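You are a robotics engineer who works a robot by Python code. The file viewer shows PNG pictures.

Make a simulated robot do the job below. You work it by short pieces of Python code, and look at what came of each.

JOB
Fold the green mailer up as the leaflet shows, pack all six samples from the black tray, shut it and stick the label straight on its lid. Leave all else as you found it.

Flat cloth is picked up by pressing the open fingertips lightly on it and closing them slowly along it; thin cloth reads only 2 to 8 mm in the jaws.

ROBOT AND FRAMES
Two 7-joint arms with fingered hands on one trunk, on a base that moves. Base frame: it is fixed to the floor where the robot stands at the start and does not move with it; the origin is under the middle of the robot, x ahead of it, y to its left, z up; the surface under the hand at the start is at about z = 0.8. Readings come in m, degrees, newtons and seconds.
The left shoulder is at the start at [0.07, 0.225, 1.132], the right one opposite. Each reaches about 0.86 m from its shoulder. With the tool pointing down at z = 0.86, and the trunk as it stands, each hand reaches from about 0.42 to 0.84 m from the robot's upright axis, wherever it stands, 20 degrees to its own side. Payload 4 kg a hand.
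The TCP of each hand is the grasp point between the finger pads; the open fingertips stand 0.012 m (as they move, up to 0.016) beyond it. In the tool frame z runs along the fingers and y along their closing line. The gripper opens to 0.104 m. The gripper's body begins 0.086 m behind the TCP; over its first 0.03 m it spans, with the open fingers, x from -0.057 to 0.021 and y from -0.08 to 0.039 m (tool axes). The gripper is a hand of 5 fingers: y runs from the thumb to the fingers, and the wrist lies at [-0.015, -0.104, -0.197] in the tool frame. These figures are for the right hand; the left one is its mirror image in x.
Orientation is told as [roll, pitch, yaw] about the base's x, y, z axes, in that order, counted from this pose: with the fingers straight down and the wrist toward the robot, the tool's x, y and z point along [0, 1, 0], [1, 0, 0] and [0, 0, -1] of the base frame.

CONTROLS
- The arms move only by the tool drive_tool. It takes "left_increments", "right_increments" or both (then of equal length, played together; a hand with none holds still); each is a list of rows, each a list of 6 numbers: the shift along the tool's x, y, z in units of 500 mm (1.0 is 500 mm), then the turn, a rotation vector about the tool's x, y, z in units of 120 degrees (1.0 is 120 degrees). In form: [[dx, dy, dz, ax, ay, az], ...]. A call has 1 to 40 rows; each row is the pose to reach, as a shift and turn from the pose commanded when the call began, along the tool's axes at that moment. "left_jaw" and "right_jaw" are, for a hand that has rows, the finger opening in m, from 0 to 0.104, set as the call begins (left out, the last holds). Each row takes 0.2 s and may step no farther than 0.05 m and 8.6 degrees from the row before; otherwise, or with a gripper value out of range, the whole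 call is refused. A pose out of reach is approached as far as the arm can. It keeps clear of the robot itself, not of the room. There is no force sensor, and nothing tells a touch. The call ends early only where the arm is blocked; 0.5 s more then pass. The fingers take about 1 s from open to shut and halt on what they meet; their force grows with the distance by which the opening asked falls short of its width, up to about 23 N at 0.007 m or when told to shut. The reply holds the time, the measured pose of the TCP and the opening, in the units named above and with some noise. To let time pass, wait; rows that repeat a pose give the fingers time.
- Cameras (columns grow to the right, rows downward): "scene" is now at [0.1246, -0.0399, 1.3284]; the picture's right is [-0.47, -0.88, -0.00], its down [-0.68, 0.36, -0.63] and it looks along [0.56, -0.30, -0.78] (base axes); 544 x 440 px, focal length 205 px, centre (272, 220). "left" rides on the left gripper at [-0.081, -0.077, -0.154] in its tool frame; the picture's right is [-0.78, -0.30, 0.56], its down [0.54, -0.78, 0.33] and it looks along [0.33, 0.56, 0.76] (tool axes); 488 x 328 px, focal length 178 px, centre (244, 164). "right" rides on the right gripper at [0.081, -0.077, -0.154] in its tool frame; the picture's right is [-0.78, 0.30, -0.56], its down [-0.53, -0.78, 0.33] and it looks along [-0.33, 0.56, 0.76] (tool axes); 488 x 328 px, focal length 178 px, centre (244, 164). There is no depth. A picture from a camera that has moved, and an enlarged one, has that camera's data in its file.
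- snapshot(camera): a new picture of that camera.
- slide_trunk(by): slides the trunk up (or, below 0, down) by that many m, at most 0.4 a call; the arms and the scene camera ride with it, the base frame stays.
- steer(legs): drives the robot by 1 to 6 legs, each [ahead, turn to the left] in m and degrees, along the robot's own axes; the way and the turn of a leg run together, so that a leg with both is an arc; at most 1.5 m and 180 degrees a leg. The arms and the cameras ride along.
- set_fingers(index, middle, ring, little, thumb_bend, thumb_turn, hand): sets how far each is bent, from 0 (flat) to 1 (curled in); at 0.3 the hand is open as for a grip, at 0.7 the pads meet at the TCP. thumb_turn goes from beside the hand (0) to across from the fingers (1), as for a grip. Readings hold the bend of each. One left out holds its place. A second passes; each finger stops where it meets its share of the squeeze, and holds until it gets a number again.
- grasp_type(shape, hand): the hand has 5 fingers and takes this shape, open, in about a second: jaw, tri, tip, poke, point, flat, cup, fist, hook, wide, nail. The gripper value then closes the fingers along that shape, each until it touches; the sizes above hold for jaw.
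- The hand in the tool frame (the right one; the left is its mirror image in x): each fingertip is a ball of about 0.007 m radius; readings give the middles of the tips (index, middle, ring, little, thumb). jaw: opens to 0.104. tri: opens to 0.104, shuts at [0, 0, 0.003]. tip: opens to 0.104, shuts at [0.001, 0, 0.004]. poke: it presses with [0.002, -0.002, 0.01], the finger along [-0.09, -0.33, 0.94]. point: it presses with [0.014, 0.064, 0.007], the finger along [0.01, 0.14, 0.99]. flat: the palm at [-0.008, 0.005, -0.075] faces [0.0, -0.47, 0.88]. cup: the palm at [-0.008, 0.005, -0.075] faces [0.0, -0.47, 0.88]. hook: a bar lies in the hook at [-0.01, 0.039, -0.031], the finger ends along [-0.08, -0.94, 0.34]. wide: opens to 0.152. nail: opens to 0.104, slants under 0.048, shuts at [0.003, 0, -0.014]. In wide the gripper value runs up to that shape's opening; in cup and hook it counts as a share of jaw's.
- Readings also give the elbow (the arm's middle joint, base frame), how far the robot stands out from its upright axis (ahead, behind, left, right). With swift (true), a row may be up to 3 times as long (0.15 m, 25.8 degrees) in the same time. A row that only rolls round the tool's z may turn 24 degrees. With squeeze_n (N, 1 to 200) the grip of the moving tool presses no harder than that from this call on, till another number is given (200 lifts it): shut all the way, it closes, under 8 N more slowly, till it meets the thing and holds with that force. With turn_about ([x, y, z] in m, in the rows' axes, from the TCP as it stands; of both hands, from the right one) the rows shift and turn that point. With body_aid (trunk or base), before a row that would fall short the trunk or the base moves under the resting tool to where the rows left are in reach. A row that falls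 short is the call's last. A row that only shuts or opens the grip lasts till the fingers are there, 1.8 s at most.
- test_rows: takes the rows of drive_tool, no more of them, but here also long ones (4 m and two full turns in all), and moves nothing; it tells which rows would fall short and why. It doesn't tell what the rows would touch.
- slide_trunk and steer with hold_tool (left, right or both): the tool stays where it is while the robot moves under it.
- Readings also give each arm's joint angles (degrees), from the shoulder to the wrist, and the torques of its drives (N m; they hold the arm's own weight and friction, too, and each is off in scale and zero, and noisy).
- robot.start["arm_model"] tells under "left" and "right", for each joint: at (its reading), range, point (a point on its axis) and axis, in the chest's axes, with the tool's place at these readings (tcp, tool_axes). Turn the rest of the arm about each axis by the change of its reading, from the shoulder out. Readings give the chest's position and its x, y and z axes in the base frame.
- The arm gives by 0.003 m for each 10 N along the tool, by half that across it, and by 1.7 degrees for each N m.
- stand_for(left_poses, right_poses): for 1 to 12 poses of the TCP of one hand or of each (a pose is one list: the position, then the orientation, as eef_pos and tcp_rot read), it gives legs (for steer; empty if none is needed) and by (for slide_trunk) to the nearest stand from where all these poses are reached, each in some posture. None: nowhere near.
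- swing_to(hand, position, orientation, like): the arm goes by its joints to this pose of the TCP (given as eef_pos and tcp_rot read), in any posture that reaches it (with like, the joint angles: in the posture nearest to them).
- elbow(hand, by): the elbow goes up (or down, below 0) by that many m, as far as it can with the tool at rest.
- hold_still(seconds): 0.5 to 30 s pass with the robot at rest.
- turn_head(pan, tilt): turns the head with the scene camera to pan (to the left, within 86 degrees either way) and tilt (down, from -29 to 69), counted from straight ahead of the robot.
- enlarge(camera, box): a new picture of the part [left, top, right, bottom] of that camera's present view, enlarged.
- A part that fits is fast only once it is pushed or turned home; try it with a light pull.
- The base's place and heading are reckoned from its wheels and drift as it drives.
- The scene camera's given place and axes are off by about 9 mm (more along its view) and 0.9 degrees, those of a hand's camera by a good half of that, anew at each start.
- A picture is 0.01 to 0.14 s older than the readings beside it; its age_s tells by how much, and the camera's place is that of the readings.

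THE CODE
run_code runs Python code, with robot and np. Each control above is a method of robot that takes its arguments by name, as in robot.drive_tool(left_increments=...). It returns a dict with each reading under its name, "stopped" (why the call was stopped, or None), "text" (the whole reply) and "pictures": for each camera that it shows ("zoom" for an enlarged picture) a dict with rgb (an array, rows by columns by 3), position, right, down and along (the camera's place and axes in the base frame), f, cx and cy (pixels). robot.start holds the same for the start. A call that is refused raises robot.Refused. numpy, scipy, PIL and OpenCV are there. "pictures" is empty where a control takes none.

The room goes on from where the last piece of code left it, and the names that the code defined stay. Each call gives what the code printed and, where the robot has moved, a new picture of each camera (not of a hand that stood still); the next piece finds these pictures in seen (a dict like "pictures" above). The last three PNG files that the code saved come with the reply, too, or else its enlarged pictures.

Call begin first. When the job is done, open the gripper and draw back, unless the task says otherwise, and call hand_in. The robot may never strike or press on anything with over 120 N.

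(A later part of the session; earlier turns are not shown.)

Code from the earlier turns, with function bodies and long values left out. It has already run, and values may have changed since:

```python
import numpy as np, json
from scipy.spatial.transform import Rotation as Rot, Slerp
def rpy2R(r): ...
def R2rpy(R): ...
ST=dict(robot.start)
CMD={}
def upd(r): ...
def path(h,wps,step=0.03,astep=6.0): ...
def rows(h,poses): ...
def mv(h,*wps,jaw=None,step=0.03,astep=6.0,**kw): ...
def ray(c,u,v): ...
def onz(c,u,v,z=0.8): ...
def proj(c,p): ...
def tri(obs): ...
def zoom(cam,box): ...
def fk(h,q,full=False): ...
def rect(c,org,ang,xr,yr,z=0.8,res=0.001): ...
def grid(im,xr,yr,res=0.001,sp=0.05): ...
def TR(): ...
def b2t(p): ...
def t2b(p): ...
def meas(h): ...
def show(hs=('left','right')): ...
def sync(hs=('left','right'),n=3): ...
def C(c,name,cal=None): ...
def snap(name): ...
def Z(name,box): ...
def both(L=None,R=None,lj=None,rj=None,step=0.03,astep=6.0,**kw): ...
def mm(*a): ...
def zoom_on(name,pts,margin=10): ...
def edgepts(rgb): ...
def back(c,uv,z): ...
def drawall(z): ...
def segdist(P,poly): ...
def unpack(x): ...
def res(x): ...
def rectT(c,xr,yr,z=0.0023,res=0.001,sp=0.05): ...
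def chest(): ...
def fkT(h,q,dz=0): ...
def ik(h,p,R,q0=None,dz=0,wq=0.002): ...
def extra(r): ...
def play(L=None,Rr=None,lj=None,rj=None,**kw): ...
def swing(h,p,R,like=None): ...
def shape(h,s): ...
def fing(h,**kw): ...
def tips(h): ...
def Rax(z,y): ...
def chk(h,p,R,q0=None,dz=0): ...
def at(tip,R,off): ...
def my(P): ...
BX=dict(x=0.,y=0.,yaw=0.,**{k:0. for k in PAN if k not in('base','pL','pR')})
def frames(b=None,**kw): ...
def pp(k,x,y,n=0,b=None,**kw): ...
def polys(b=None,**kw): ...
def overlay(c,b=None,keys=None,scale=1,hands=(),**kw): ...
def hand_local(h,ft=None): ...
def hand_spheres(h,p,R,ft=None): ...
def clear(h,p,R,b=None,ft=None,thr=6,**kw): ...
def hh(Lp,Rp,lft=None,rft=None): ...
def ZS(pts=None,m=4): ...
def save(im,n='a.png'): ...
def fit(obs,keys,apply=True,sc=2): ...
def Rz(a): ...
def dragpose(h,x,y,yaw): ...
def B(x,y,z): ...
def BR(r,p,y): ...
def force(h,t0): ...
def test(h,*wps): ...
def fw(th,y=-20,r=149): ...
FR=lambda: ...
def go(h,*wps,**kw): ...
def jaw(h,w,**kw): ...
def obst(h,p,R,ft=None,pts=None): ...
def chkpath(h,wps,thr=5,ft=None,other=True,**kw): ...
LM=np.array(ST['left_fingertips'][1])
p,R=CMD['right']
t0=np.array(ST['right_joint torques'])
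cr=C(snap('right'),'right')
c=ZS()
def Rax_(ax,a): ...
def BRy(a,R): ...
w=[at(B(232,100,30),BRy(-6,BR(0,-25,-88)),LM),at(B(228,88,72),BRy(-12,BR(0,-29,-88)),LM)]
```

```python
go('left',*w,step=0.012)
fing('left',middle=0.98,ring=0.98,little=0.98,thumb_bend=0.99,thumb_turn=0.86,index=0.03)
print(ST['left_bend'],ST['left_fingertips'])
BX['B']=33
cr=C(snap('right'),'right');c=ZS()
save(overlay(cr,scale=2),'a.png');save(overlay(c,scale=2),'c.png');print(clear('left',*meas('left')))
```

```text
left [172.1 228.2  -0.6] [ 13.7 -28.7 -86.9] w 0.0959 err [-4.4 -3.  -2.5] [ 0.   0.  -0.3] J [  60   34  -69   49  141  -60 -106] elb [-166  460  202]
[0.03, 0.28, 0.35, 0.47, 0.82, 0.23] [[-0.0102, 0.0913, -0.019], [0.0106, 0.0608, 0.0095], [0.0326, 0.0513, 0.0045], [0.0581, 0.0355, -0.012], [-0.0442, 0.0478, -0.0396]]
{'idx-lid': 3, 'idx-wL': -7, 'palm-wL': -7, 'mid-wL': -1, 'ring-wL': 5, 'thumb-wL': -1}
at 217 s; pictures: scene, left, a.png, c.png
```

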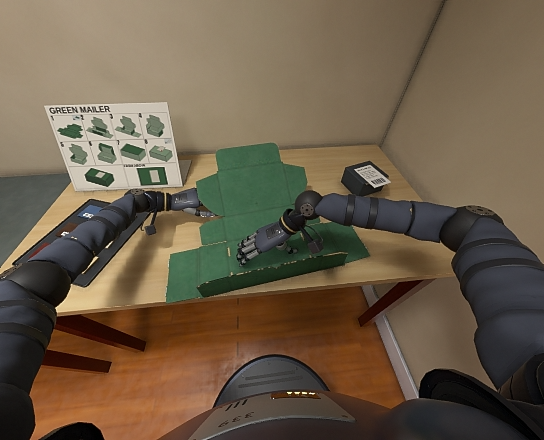

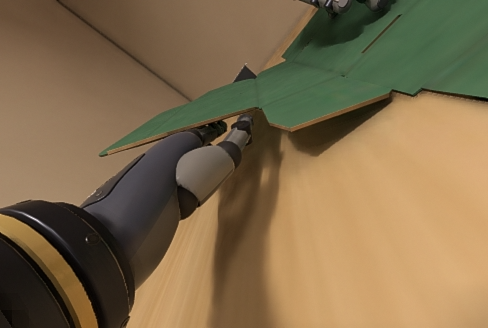

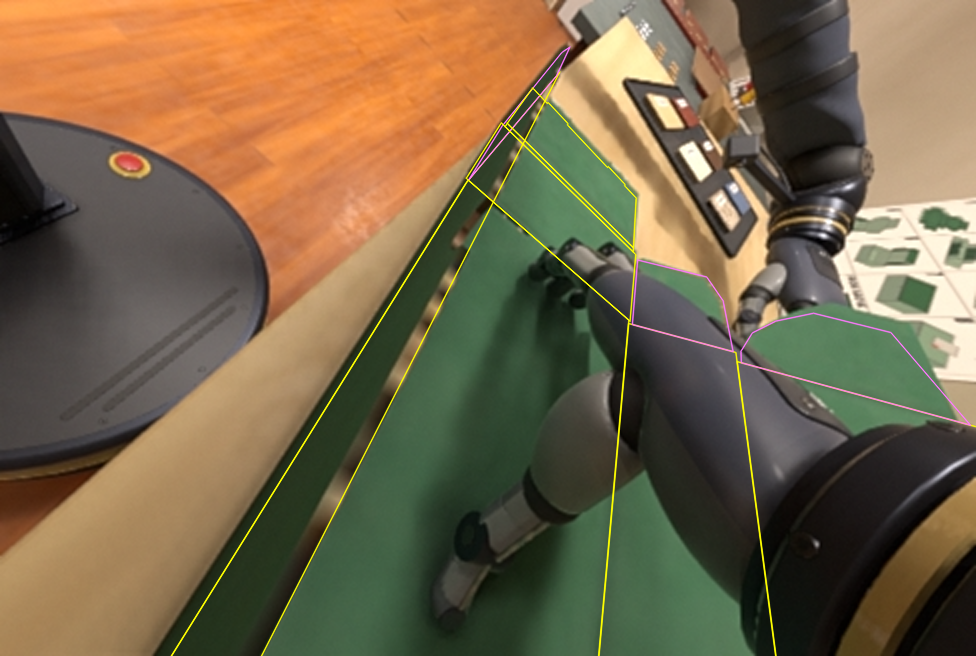

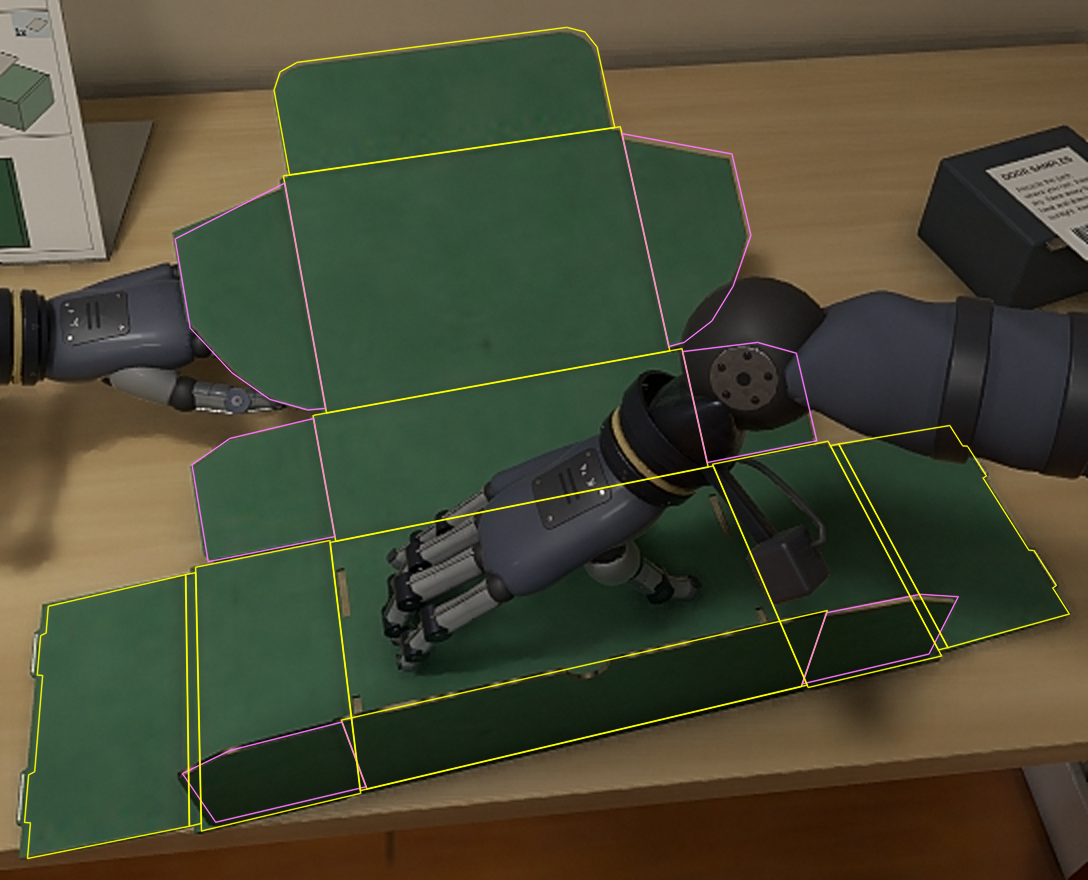

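```python
LI=np.array(ST['left_fingertips'][0])
def bw(th,r=210,y=95,n=-12,pit=-25,roll=-8,yaw=-90):
    return at(pp('B',r,y,n,B=th),BRy(roll,BR(0,pit,yaw)),LI)
for th in(45,58): print(th,clear('left',*bw(th),B=th));chk('left',*bw(th))
go('left',bw(40),bw(46),bw(52),bw(58),step=0.012)
fing('left',middle=0.98,ring=0.98,little=0.98,thumb_bend=0.99,thumb_turn=0.86,index=0.03)
print(ST['left_bend'],ST['left_fingertips'])
BX['B']=58
c=ZS();save(overlay(c,scale=2),'c.png');print(clear('left',*meas('left')))
for th in(90,100,105,110): print(th,clear('right',*meas('right'),B=th,lid=10,thr=20))
```

```text
45 {'idx-lid': -3, 'idx-wL': -11, 'palm-wL': -13, 'mid-wL': -3, 'thumb-wL': -1}
left [ 64  40 -74  61 137 -58 -93] err 0.0 elb [-175.  484.  226.] wr [118. 401. 165.]
58 {'idx-lid': -2, 'idx-wL': -11, 'palm-wL': -13, 'mid-wL': 3, 'thumb-wL': 2}
left [ 65  45 -74  71 136 -54 -89] err 0.0 elb [-190.  505.  236.] wr [ 97. 398. 186.]
left [123.2 220.   46.5] [  9.2 -24.5 -85.6] w 0.048 err [-2.9 -2.8 -3.9] [ 0.3 -0.3  0.3] J [ 65  45 -75  72 136 -53 -89] elb [-189  508  236]
[0.03, 0.9, 0.93, 0.94, 1.0, 0.88] [[-0.0122, 0.0939, -0.0221], [0.0098, -0.0187, -0.0392], [0.0233, -0.02, -0.0493], [0.041, -0.0192, -0.056], [-0.0171, 0.0338, -0.0305]]
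{'idx-lid': -7, 'idx-wL': -11, 'palm-wL': -13, 'mid-wL': 1, 'thumb-wL': 4}
90 {'idx-base': 0, 'mid-base': 0, 'ring-base': 3, 'thumb-base': -2, 'wrist-lid': 12, 'wrist-wR': 14, 'idx-table': 3, 'mid-table': 3, 'ring-table': 5, 'thumb-table': 0}
100 {'idx-base': 0, 'mid-base': 0, 'ring-base': 3, 'thumb-base': -2, 'palm-B': 19, 'palm-lid': 1, 'wrist-lid': -23, 'wrist-wR': -19, 'wrist-T': -2, 'idx-table': 3, 'mid-table': 3, 'ring-table': 5, 'thumb-table': 0}
105 {'idx-base': 0, 'mid-base': 0, 'ring-base': 3, 'thumb-base': -2, 'lit-B': 14, 'palm-B': 12, 'palm-lid': -12, 'lit-lid': 13, 'wrist-lid': -40, 'wrist-wR': -32, 'wrist-T': -8, 'idx-table': 3, 'mid-table': 3, 'ring-table': 5, 'thumb-table': 0}
110 {'idx-base': 0, 'mid-base': 0, 'ring-base': 3, 'thumb-base': -2, 'lit-B': 7, 'palm-B': 5, 'palm-lid': -24, 'lit-lid': 6, 'wrist-lid': -41, 'wrist-wR': -27, 'wrist-T': -5, 'idx-table': 3, 'mid-table': 3, 'ring-table': 5, 'thumb-table': 0}
at 220 s; pictures: scene, left, c.png
```

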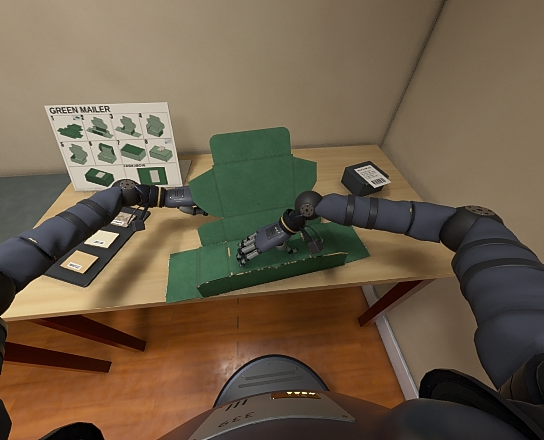

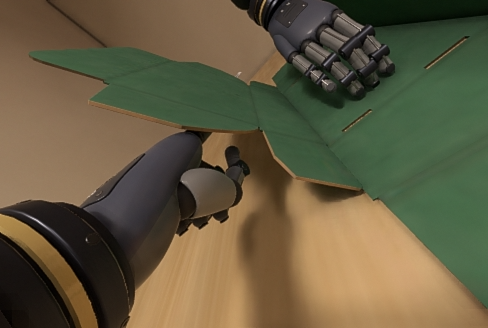

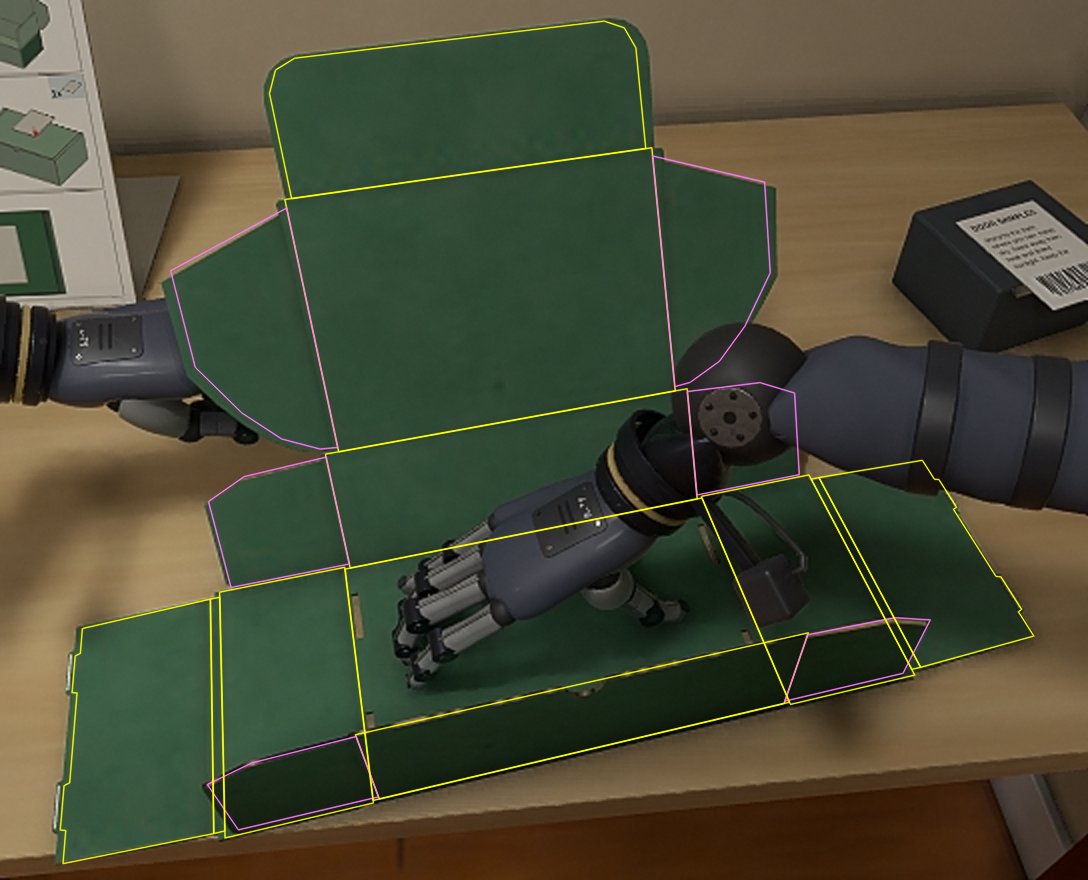

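```python
LI=np.array(ST['left_fingertips'][0])
for th in(62,75,90,110,130):
    best=[]
    for pit in(-25,-10,5):
        for yaw in(-90,-100,-110,-120):
            for roll in(0,-10,-20,-35):
                P=bw(th,147,75,-9,pit,roll,yaw);cl_=clear('left',*P,B=th,thr=30)
                m=min([v for k,v in cl_.items() if k not in('idx-B',)]+[30]);mi=cl_.get('idx-B',0)
                if m>2 and mi>=-2:
                    q,e=ik('left',*P)
                    if e<0.1: best.append((abs(yaw+90)+abs(roll)*.5-min(m,8),pit,yaw,roll,m,mi,q.round().astype(int).tolist()))
    print(th,*sorted(best)[:4],sep='\n   ')
```

```text
62
   (16.0, -25, -110, 0, 4, 1, [66, 25, -77, 39, 138, -82, -103])
   (27.0, -10, -120, 0, 3, 1, [75, 19, -85, 34, 128, -88, -104])
   (31.0, -25, -120, -10, 4, 1, [71, 18, -79, 27, 134, -89, -116])
75
   (7.0, -25, -100, 0, 3, 1, [62, 39, -77, 64, 138, -64, -92])
   (13.0, -25, -110, 0, 7, 1, [66, 29, -78, 47, 138, -79, -100])
   (17.0, -10, -110, 0, 3, 1, [74, 33, -85, 59, 128, -73, -88])
   (20.0, -25, -110, -10, 5, 1, [66, 34, -77, 57, 135, -71, -104])
90
   (4.0, -25, -100, 0, 6, 1, [62, 42, -78, 70, 138, -61, -90])
   (6.0, -10, -100, 0, 4, 1, [71, 43, -83, 78, 123, -60, -73])
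   (7.0, 5, -100, 0, 3, 1, [80, 41, -89, 83, 110, -65, -58])
   (11.0, -25, -100, -10, 4, 1, [61, 45, -77, 76, 134, -55, -95])
110
   (3.0, 5, -100, 0, 7, 1, [80, 44, -89, 89, 109, -63, -54])
   (5.0, -10, -100, 0, 5, 1, [71, 46, -84, 85, 122, -58, -71])
   (9.0, -10, -100, -10, 6, 1, [71, 50, -85, 92, 115, -50, -71])
   (10.0, 5, -100, -10, 5, 1, [79, 47, -88, 98, 98, -57, -50])
130
   (-6.0, 5, -90, 0, 6, 1, [77, 50, -89, 102, 99, -57, -36])
   (1.0, 5, -90, -10, 4, 1, [71, 53, -82, 110, 84, -55, -31])
   (2.0, 5, -100, 0, 9, 1, [78, 46, -89, 94, 106, -61, -51])
   (6.0, -10, -100, 0, 4, 1, [69, 49, -85, 90, 120, -55, -69])
at 220 s; pictures: none, as the robot has not moved
```

```python
def bw2(th,r=147,y=75,n=-9): return bw(th,r,y,n,-10,0,-104)
go('left',bw(62,185,85,-12,-20,-4,-97),bw(68,160,78,-10,-14,0,-104),bw2(74),bw2(80),bw2(86),bw2(92),step=0.012,astep=3)
upd(robot.hold_still(seconds=0.5));print(force('right',t0).round(1))
BX['B']=92
c=ZS();save(overlay(c,scale=2),'a.png')
go('left',bw2(80),bw2(68),bw(56,160,75,-12,-14,0,-108),bw(50,175,90,-20,-18,0,-104),step=0.012,astep=3)
upd(robot.hold_still(seconds=0.5))
BX['B']=50
c=ZS();save(overlay(c,scale=2),'b.png');print(clear('left',*meas('left')))
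```

```text
left [ 68.5 201.3  27.5] [ -0.3  -9.7 -95.5] w 0.0467 err [-3.3 -2.1 -1.9] [0.3 0.3 0.5] J [ 73  42 -86  76 125 -62 -77] elb [-165  492  263]
[ 2.9 -1.6 19.1]
left [133.1 217.4   8. ] [  0.1 -17.8 -96.1] w 0.045 err [-4.4 -4.3 -2.3] [ 0.2 -0.1 -0.1] J [ 69  28 -78  43 132 -77 -96] elb [-134  425  232]
{'idx-lid': 6, 'idx-wL': 4, 'palm-wL': 4}
at 227 s; pictures: scene, left, a.png, b.png
```

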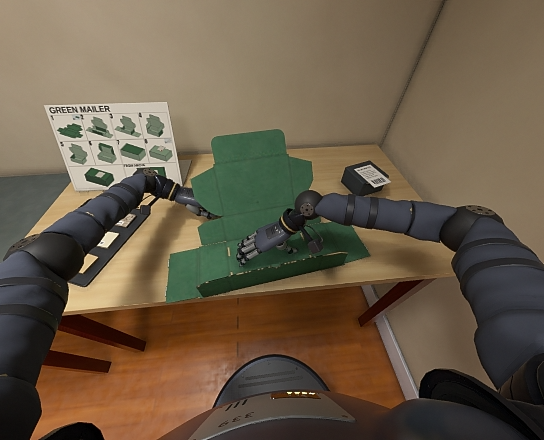

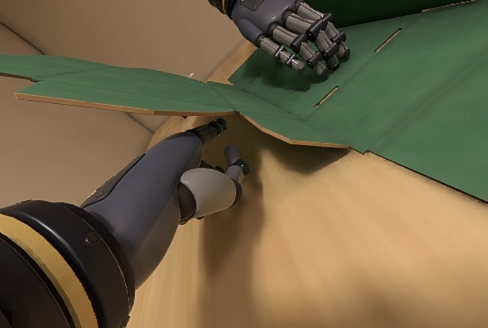

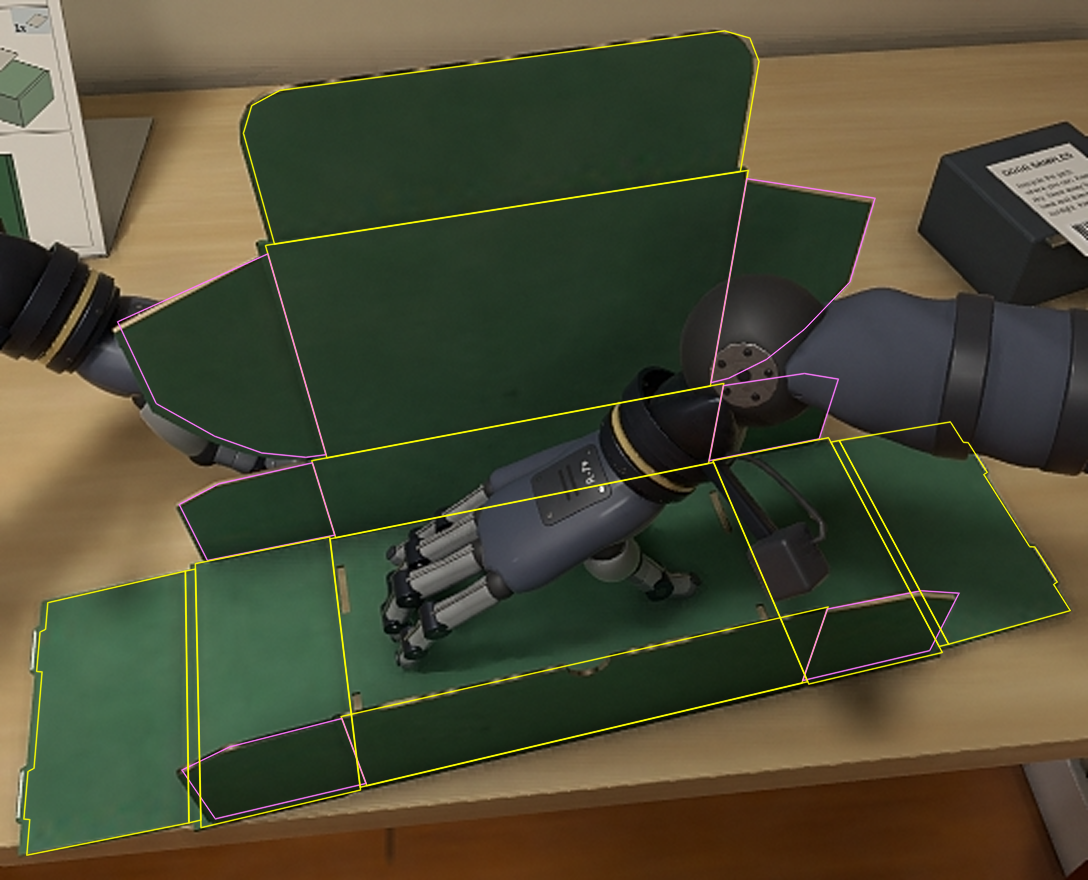

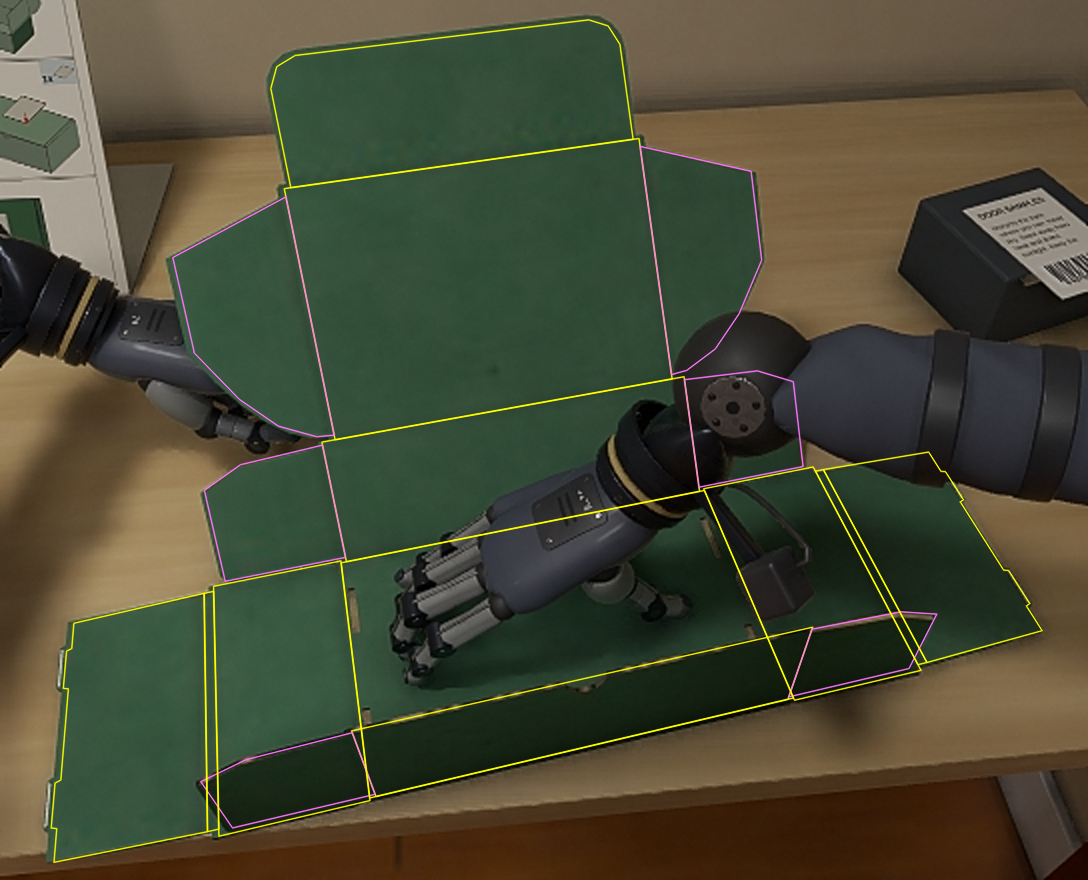

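```python
BX['B']=52
go('right',(B(-8,5,15),None),(B(-12,-50,110),BR(0,-20,90)),step=0.02)
shape('right','flat');jaw('right',0.0);print(ST['right_fingertips'])
RM=np.array(ST['right_fingertips'][1])
for x_ in(-8,-14,-20):
  for yaw in(90,86):
    P=at(B(x_,-20,9),BR(0,-26,yaw),RM);print(x_,yaw,{k:v for k,v in clear('right',*P,B=128,lid=5,thr=12).items() if 'table' not in k and 'base' not in k})
for th in(60,90,110,128): print(th,clear('left',*bw2(th,y=30),B=th,thr=10),hh(bw2(th,y=30),P))
```

```text
right [-30.  -21.3 114. ] [  0.  -20.2  97.8] w 0.1519 err [ 1.  -0.1  4. ] [ 0.2  0.  -0.2] J [ 66  52 -71 105 123 -57 -61] elb [-207 -410  254]
right w 0.0002 [0.0, 0.0, 0.0, 0.0, 0.7, 0.0]
[[0.0101, 0.0958, -0.0248], [-0.0095, 0.105, -0.0175], [-0.0325, 0.0973, -0.024], [-0.0551, 0.0767, -0.0361], [0.0408, 0.0569, -0.0467]]
-8 90 {'lit-B': 9, 'palm-eBR': 3, 'idx-SR': 10, 'palm-SR': 8, 'mid-SR': 11, 'ring-SR': 11, 'thumb-SR': 7}
-8 86 {'thumb-F': 10, 'idx-SR': 10, 'palm-SR': 8, 'mid-SR': 11, 'ring-SR': 11, 'thumb-SR': 7}
-14 90 {'thumb-F': 8, 'palm-eBR': 8, 'idx-SR': 10, 'palm-SR': 8, 'mid-SR': 11, 'ring-SR': 11, 'thumb-SR': 7}
-14 86 {'thumb-F': 4, 'idx-SR': 10, 'palm-SR': 8, 'mid-SR': 11, 'ring-SR': 11, 'thumb-SR': 7}
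-20 90 {'thumb-F': 2, 'idx-SR': 10, 'palm-SR': 8, 'mid-SR': 11, 'ring-SR': 11, 'thumb-SR': 7}
-20 86 {'thumb-F': -2, 'thumb-eFR': 6, 'idx-SR': 10, 'palm-SR': 8, 'mid-SR': 11, 'ring-SR': 11, 'thumb-SR': 7}
60 {'idx-B': -2, 'idx-lid': -4, 'palm-lid': -3, 'idx-wL': 1, 'palm-wL': -16, 'thumb-wL': -5, 'wrist-wL': -19} (124, 'idx', 'lit')
90 {'idx-B': 2, 'idx-lid': 6} (107, 'idx', 'ring')
110 {'idx-B': 2, 'idx-lid': 9} (91, 'idx', 'ring')
128 {'idx-B': 1, 'thumb-B': 9} (76, 'idx', 'ring')
at 231 s; pictures: scene, right
```

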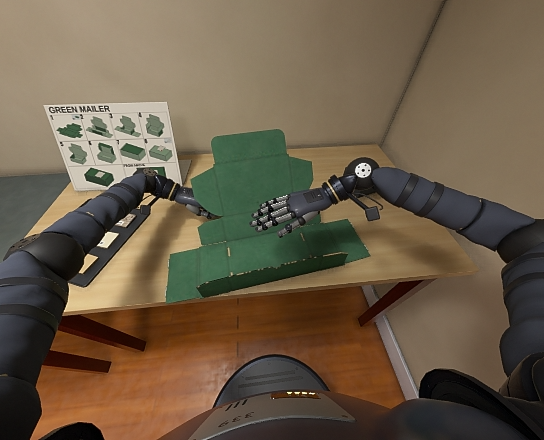

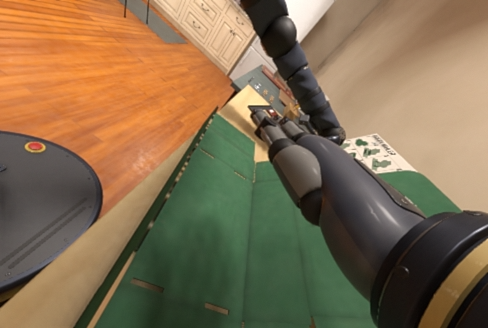

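```python
Rr=BR(0,-26,89)
go('right',at(B(-13,-20,70),Rr,RM),at(B(-13,-20,20),Rr,RM));upd(robot.hold_still(seconds=0.5));t0=np.array(ST['right_joint torques'])
for z_ in(6,0,-6):
    go('right',at(B(-13,-20,z_),Rr,RM),step=0.007);print((tips('right')[:,2]*1000).round(1),force('right',t0).round(1),ST['right_bend'])
```

```text
right [-34.1 -75.9 -44.3] [  0.2 -26.1  96.7] w 0.0002 err [ 0.9  2.9 -2.5] [ 0.1  0.2 -0.2] J [ 45  52 -70  88 132 -57 -93] elb [-244 -410  184]
right [-34.3 -76.8 -55.3] [  0.2 -26.5  96.8] w 0.0002 err [0.6 2.  0.5] [ 0.5  0.2 -0.1] J [ 44  51 -69  86 132 -57 -95] elb [-247 -406  180]
[ 9.7  7.2  9.5  9.9 11.4] [0.2 0.5 2.8] [0.0, 0.0, 0.0, 0.01, 0.71, 0.0]
right [-34.8 -77.8 -58.1] [  0.2 -26.7  96.8] w 0.0002 err [0.1 1.  3.7] [ 0.7  0.3 -0.1] J [ 43  51 -69  86 132 -58 -96] elb [-245 -408  177]
[ 7.   7.6  7.6  8.3 10.3] [ 0.5 -0.5  7.7] [0.0, 0.0, 0.0, 0.01, 0.7, 0.0]
right [-34.  -76.5 -58.6] [  0.1 -26.8  96.8] w 0.0002 err [1.  2.3 9.2] [ 0.8  0.2 -0.1] J [ 43  50 -69  85 133 -58 -96] elb [-245 -405  174]
[ 8.4  9.3  6.7  8.5 10. ] [ 0.7  0.3 14.4] [0.0, 0.0, 0.0, 0.0, 0.7, 0.0]
at 236 s; pictures: scene, right
```

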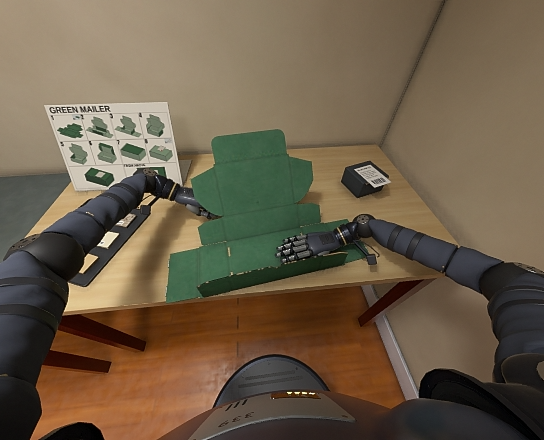

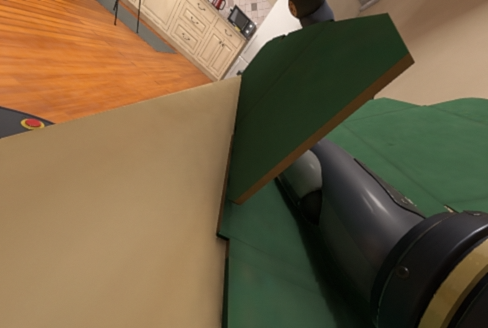

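```python
go('right',at(B(-13,-20,-11),Rr,RM),step=0.007);print(force('right',t0).round(1))
go('left',bw(58,160,75,-12,-14,0,-108),bw2(68),bw2(76,y=60),bw2(82,y=42),*[bw2(t,y=25) for t in range(90,127,6)],step=0.012,astep=3)
upd(robot.hold_still(seconds=0.5));print(force('right',t0).round(1),(tips('left')[0]-pp('B',147,25,-9,B=126))*1000)
BX['B']=126
c0=ZS();save(overlay(c0,scale=2),'a.png')
go('left',*[bw2(t,y=25) for t in range(118,85,-8)],bw2(78,y=50),bw2(72,y=80,n=-14),step=0.012,astep=3)
upd(robot.hold_still(seconds=1))
BX['B']=86
c=ZS();save(overlay(c,scale=2),'b.png')
```

```text
right [-33.9 -75.9 -59. ] [ -0.  -27.2  96.8] w 0.0002 err [ 1.1  2.9 13.8] [ 1.2  0.1 -0.2] J [ 43  50 -69  85 133 -58 -97] elb [-246 -405  174]
[ 0.8 -1.2 22.9]
left [ 37.7 145.6  24.8] [  0.1 -10.6 -95.8] w 0.0461 err [-3.3 -3.   3. ] [-0.6 -0.   0.2] J [ 73  40 -88  85 122 -54 -69] elb [-160  487  257]
[ 2.6  0.7 21.8] [-1.67919015 -2.15697583 -0.66504882]
left [ 94.2 208.5  19.1] [  0.3 -10.1 -96.2] w 0.0445 err [-3.6 -3.5 -2.5] [-0.1 -0.3 -0.1] J [ 72  37 -84  66 127 -67 -83] elb [-153  468  255]
at 246 s; pictures: scene, right, left, a.png, b.png
```

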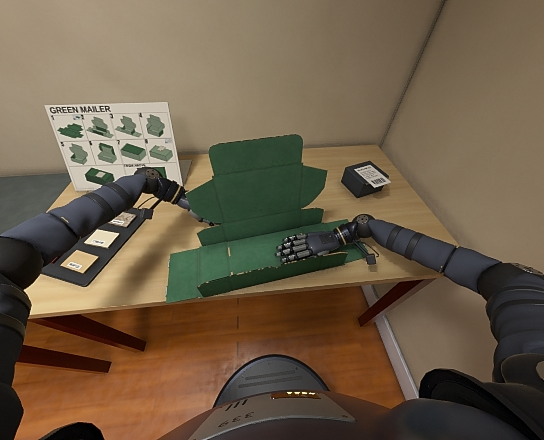

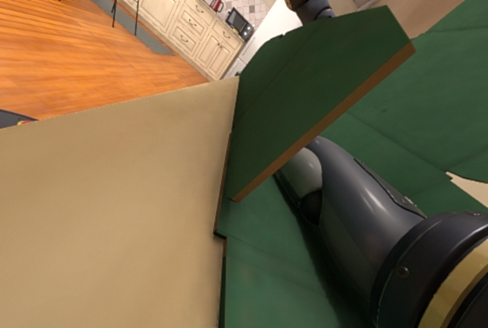

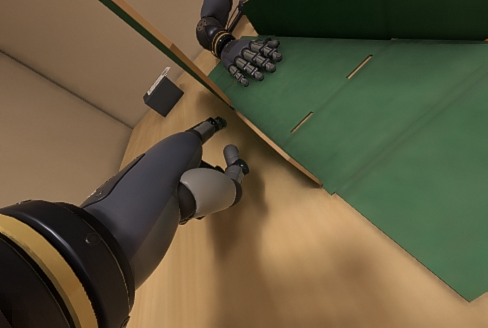

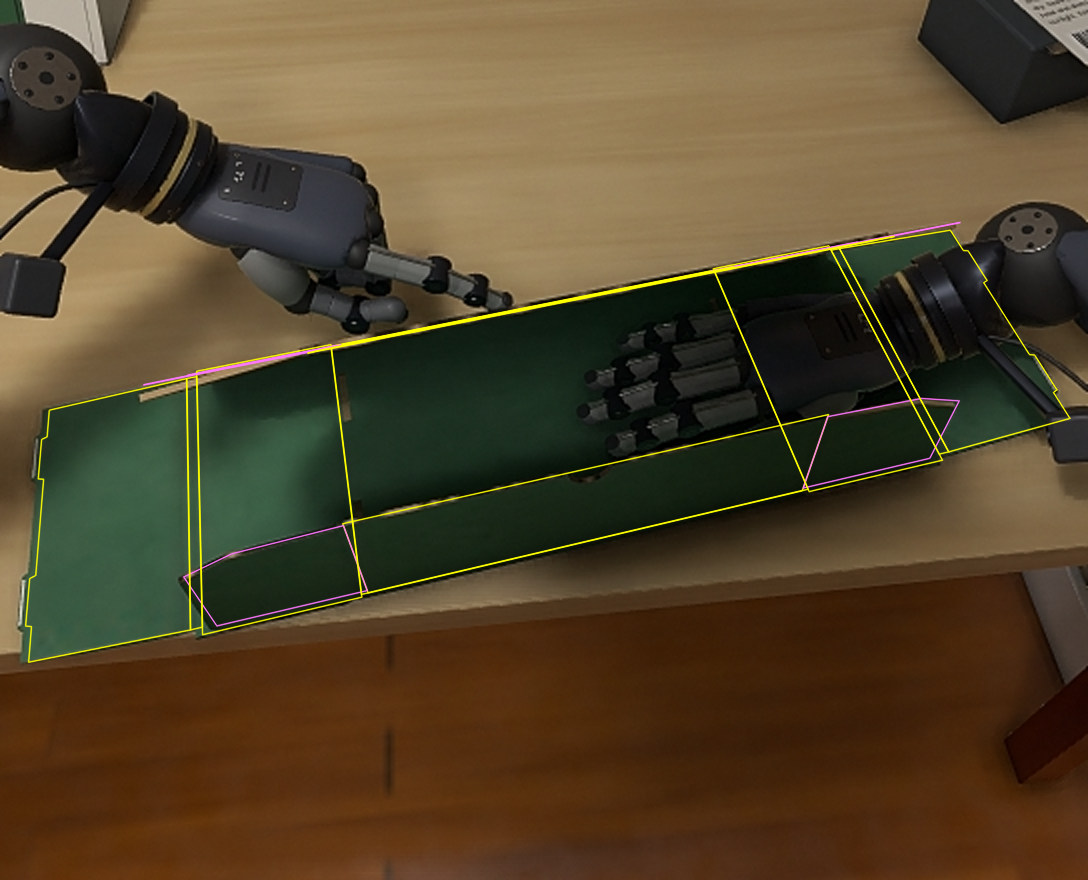

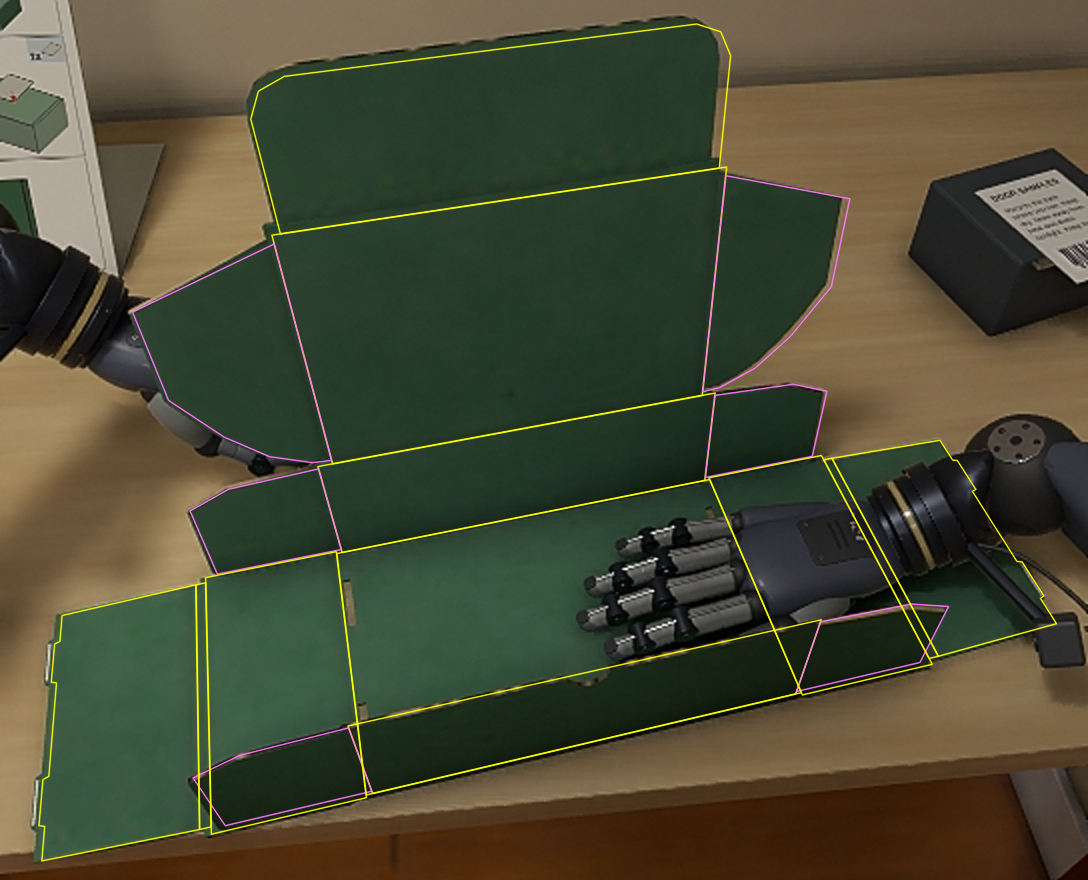

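```python
go('left',bw2(78,y=50),*[bw2(t,y=25) for t in(88,96,104,112,118,124,129)],step=0.012,astep=3)
upd(robot.hold_still(seconds=0.5))
go('left',*[bw2(t,y=25) for t in range(121,85,-8)],bw2(78,y=50),bw2(72,y=80,n=-14),step=0.012,astep=3)
upd(robot.hold_still(seconds=1))
BX['B']=88
c=ZS();save(overlay(c,scale=2),'b.png');cl=C(snap('left'),'left');save(overlay(cl,scale=2),'a.png')
```

```text
left [ 36.5 146.4  17.7] [  0.1 -10.3 -95.7] w 0.0456 err [-1.4 -1.7 -2.4] [-0.3 -0.1  0.3] J [ 72  40 -89  85 122 -54 -70] elb [-161  485  255]
left [ 95.1 209.2  20.3] [  0.2 -10.1 -96.2] w 0.0446 err [-2.8 -2.8 -1.3] [-0.1 -0.2 -0.2] J [ 72  37 -85  66 127 -67 -83] elb [-151  471  255]
at 253 s; pictures: scene, b.png, a.png
```

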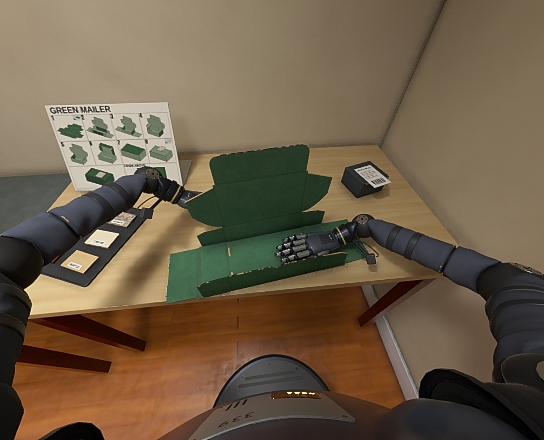

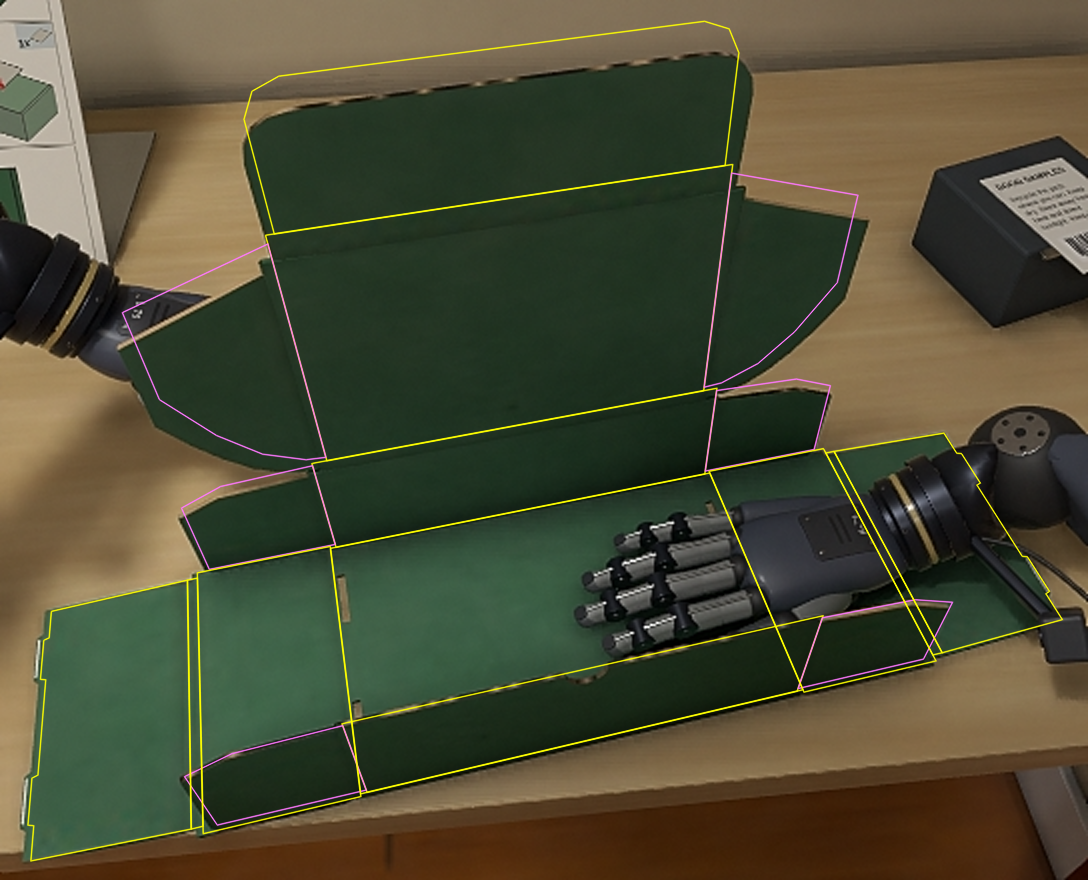

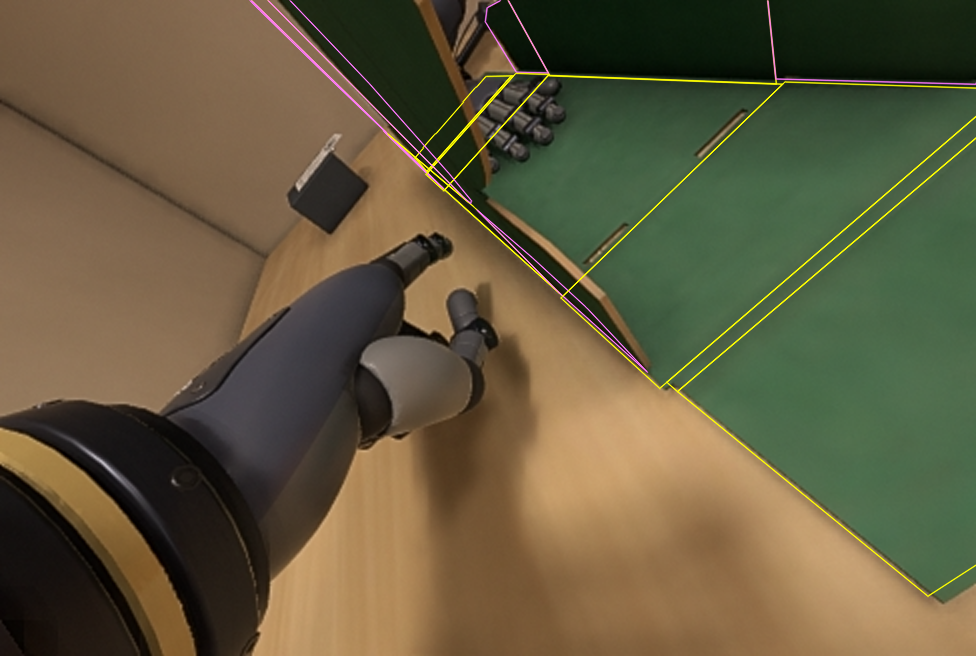

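```python
fit([(cl,'eBL',145,200,603,297),(cl,'eBL',84,200,648,371),(cl,'B',162,122,488,197),(c,'wR',290,-187.5,868,221),(c,'wL',290,187.5,120,347),(c,'eBR',145,-200,829,394),(c,'eBL',145,200,181,519),(c,'eFL',-145,200,181,778),(c,'IL',-75.5,294,26,860),(c,'IL',75.5,294,48,610),(c,'IR',75.5,-294,945,434),(cl,'base',43,120,607,243),(cl,'base',-43,120,722,133)],['x','y','yaw','B','lid','F'])
def bi(th,y=50,r=150,n=9): return at(pp('B',r,y,n,B=th),BR(0,0,-42),LI)
for th in(100,93,70,50): print(th,clear('left',*bi(th),B=min(th,93),thr=10),hh(bi(th),meas('right')))
w=[at(B(130,250,90),BR(0,-10,-100),LI),at(B(40,260,120),BR(0,-5,-70),LI),at(B(20,110,110),BR(0,0,-45),LI),bi(105)]
chkpath('left',w)
```

```text
{'x': -27.1, 'y': 31.5, 'yaw': 7.9, 'B': 92.2, 'lid': 1.9, 'F': 90.4} res [-0.0, -0.0, 5.0, 0.0, -1.0, -1.0, 5.0, 0.0, -2.0, -3.0, 3.0, -0.0, -2.0, -2.0, -0.0, 0.0, 0.0, 2.0, 0.0, 2.0, -2.0, -0.0, -2.0, 3.0, -2.0, 2.0]
100 {'idx-B': 8} (97, 'idx', 'ring')
93 {'idx-B': 0, 'idx-lid': 5} (102, 'idx', 'ring')
70 {'idx-B': 0, 'idx-lid': 6} (117, 'idx', 'ring')
50 {'idx-B': 0, 'idx-lid': 6} (129, 'idx', 'ring')
path {} other hand (94, 'idx', 'ring') printer (999,) test None
at 253 s; pictures: scene
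```

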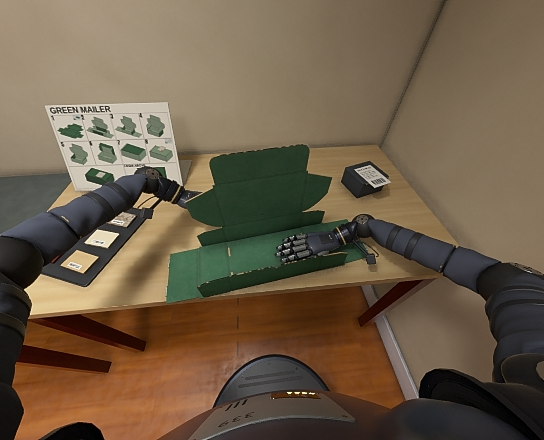

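```python
go('left',*w[:-1]);sync(('left',),2)
go('left',bi(105),*[bi(t,y=30) for t in(92,84,76,68,60,54,50)],step=0.012)
upd(robot.hold_still(seconds=0.5))
c0=ZS();save(overlay(c0,scale=2,B=50,lid=-2),'a.png')
go('left',*[bi(t,y=30) for t in(60,70,80,90)],bi(105),at(B(20,150,110),BR(0,0,-55),LI),step=0.012)
upd(robot.hold_still(seconds=1))
c=ZS();save(overlay(c,scale=2,B=88,lid=0),'b.png')
```

```text
left [-94.1 208.4  87.7] [  0.3  -0.1 -37.1] w 0.0446 err [-4.1 -1.2 -0.2] [ 0.2 -0.3  0. ] J [ 72  65 -85 141  51 -61  45] elb [-265  577  293]
left [ 14.9 138.5  36.7] [ -0.2   0.4 -34.2] w 0.0435 err [-0.3 -1.8 -1. ] [ 0.1  0.4 -0.1] J [ 70  43 -86 115  48 -60  45] elb [-173  498  254]
left [-83.  258.9  87.1] [ -0.3   0.1 -47.1] w 0.0446 err [-0.2 -1.  -0.8] [-0.1  0.3  0. ] J [ 73  75 -84 134  70 -49  15] elb [-319  599  313]
at 269 s; pictures: scene, left, a.png, b.png
```

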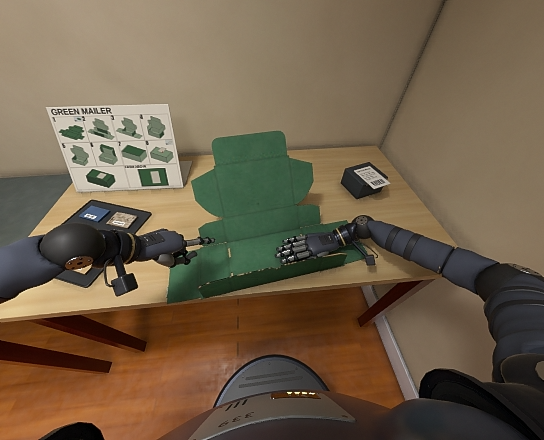

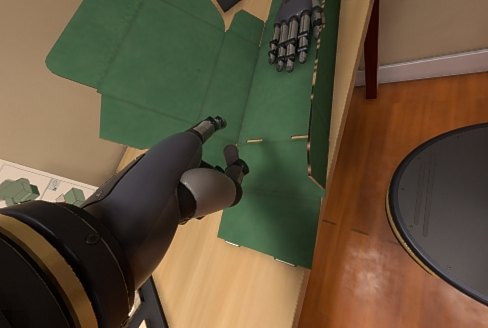

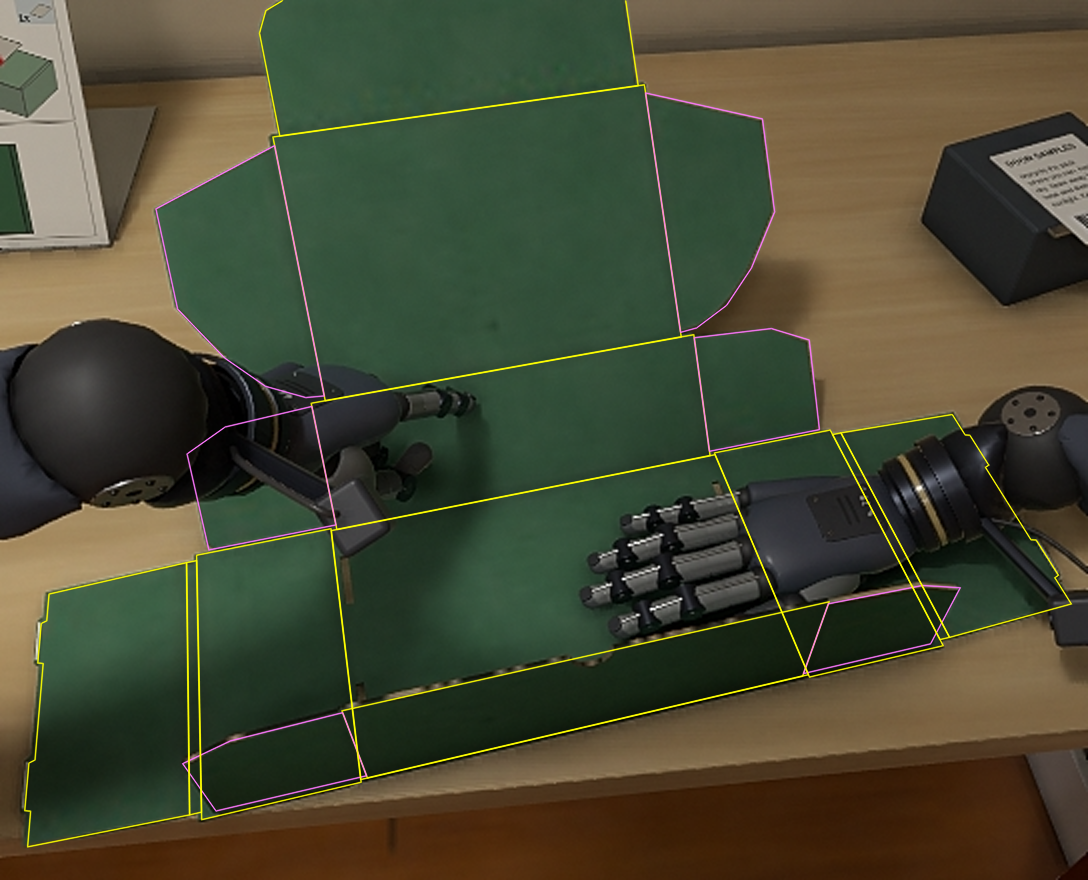

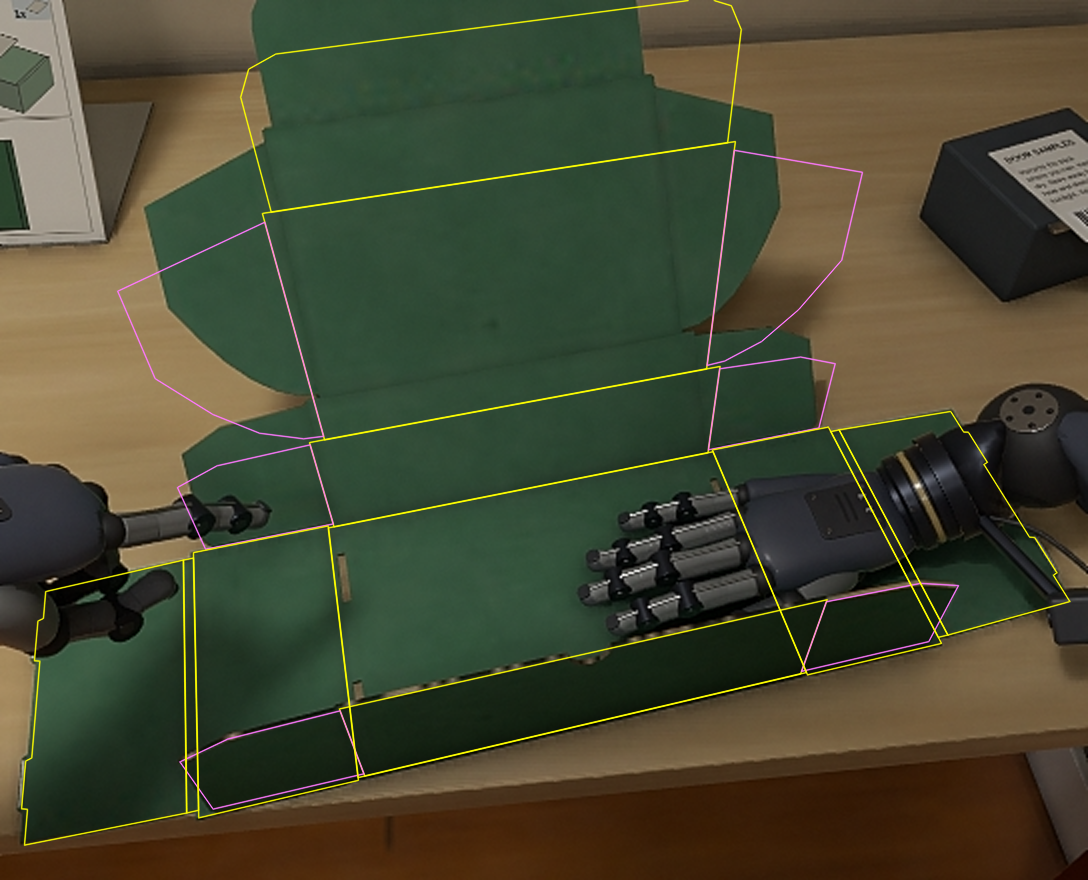

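```python
BX.update(B=53,lid=0)
w=[at(B(40,270,110),BR(0,-5,-70),LI),at(B(130,250,60),BR(0,-12,-98),LI),at(B(175,200,45),BR(0,-16,-100),LI),bw(52,170,110,-24,-16,0,-104),bw(54,160,75,-14,-14,0,-108)]
chkpath('left',w)
```

```text
path {'idx-lid': 0, 'idx-wL': 1, 'palm-wL': -1} other hand (157, 'idx', 'ring') printer (999,) test None
at 269 s; pictures: scene
```

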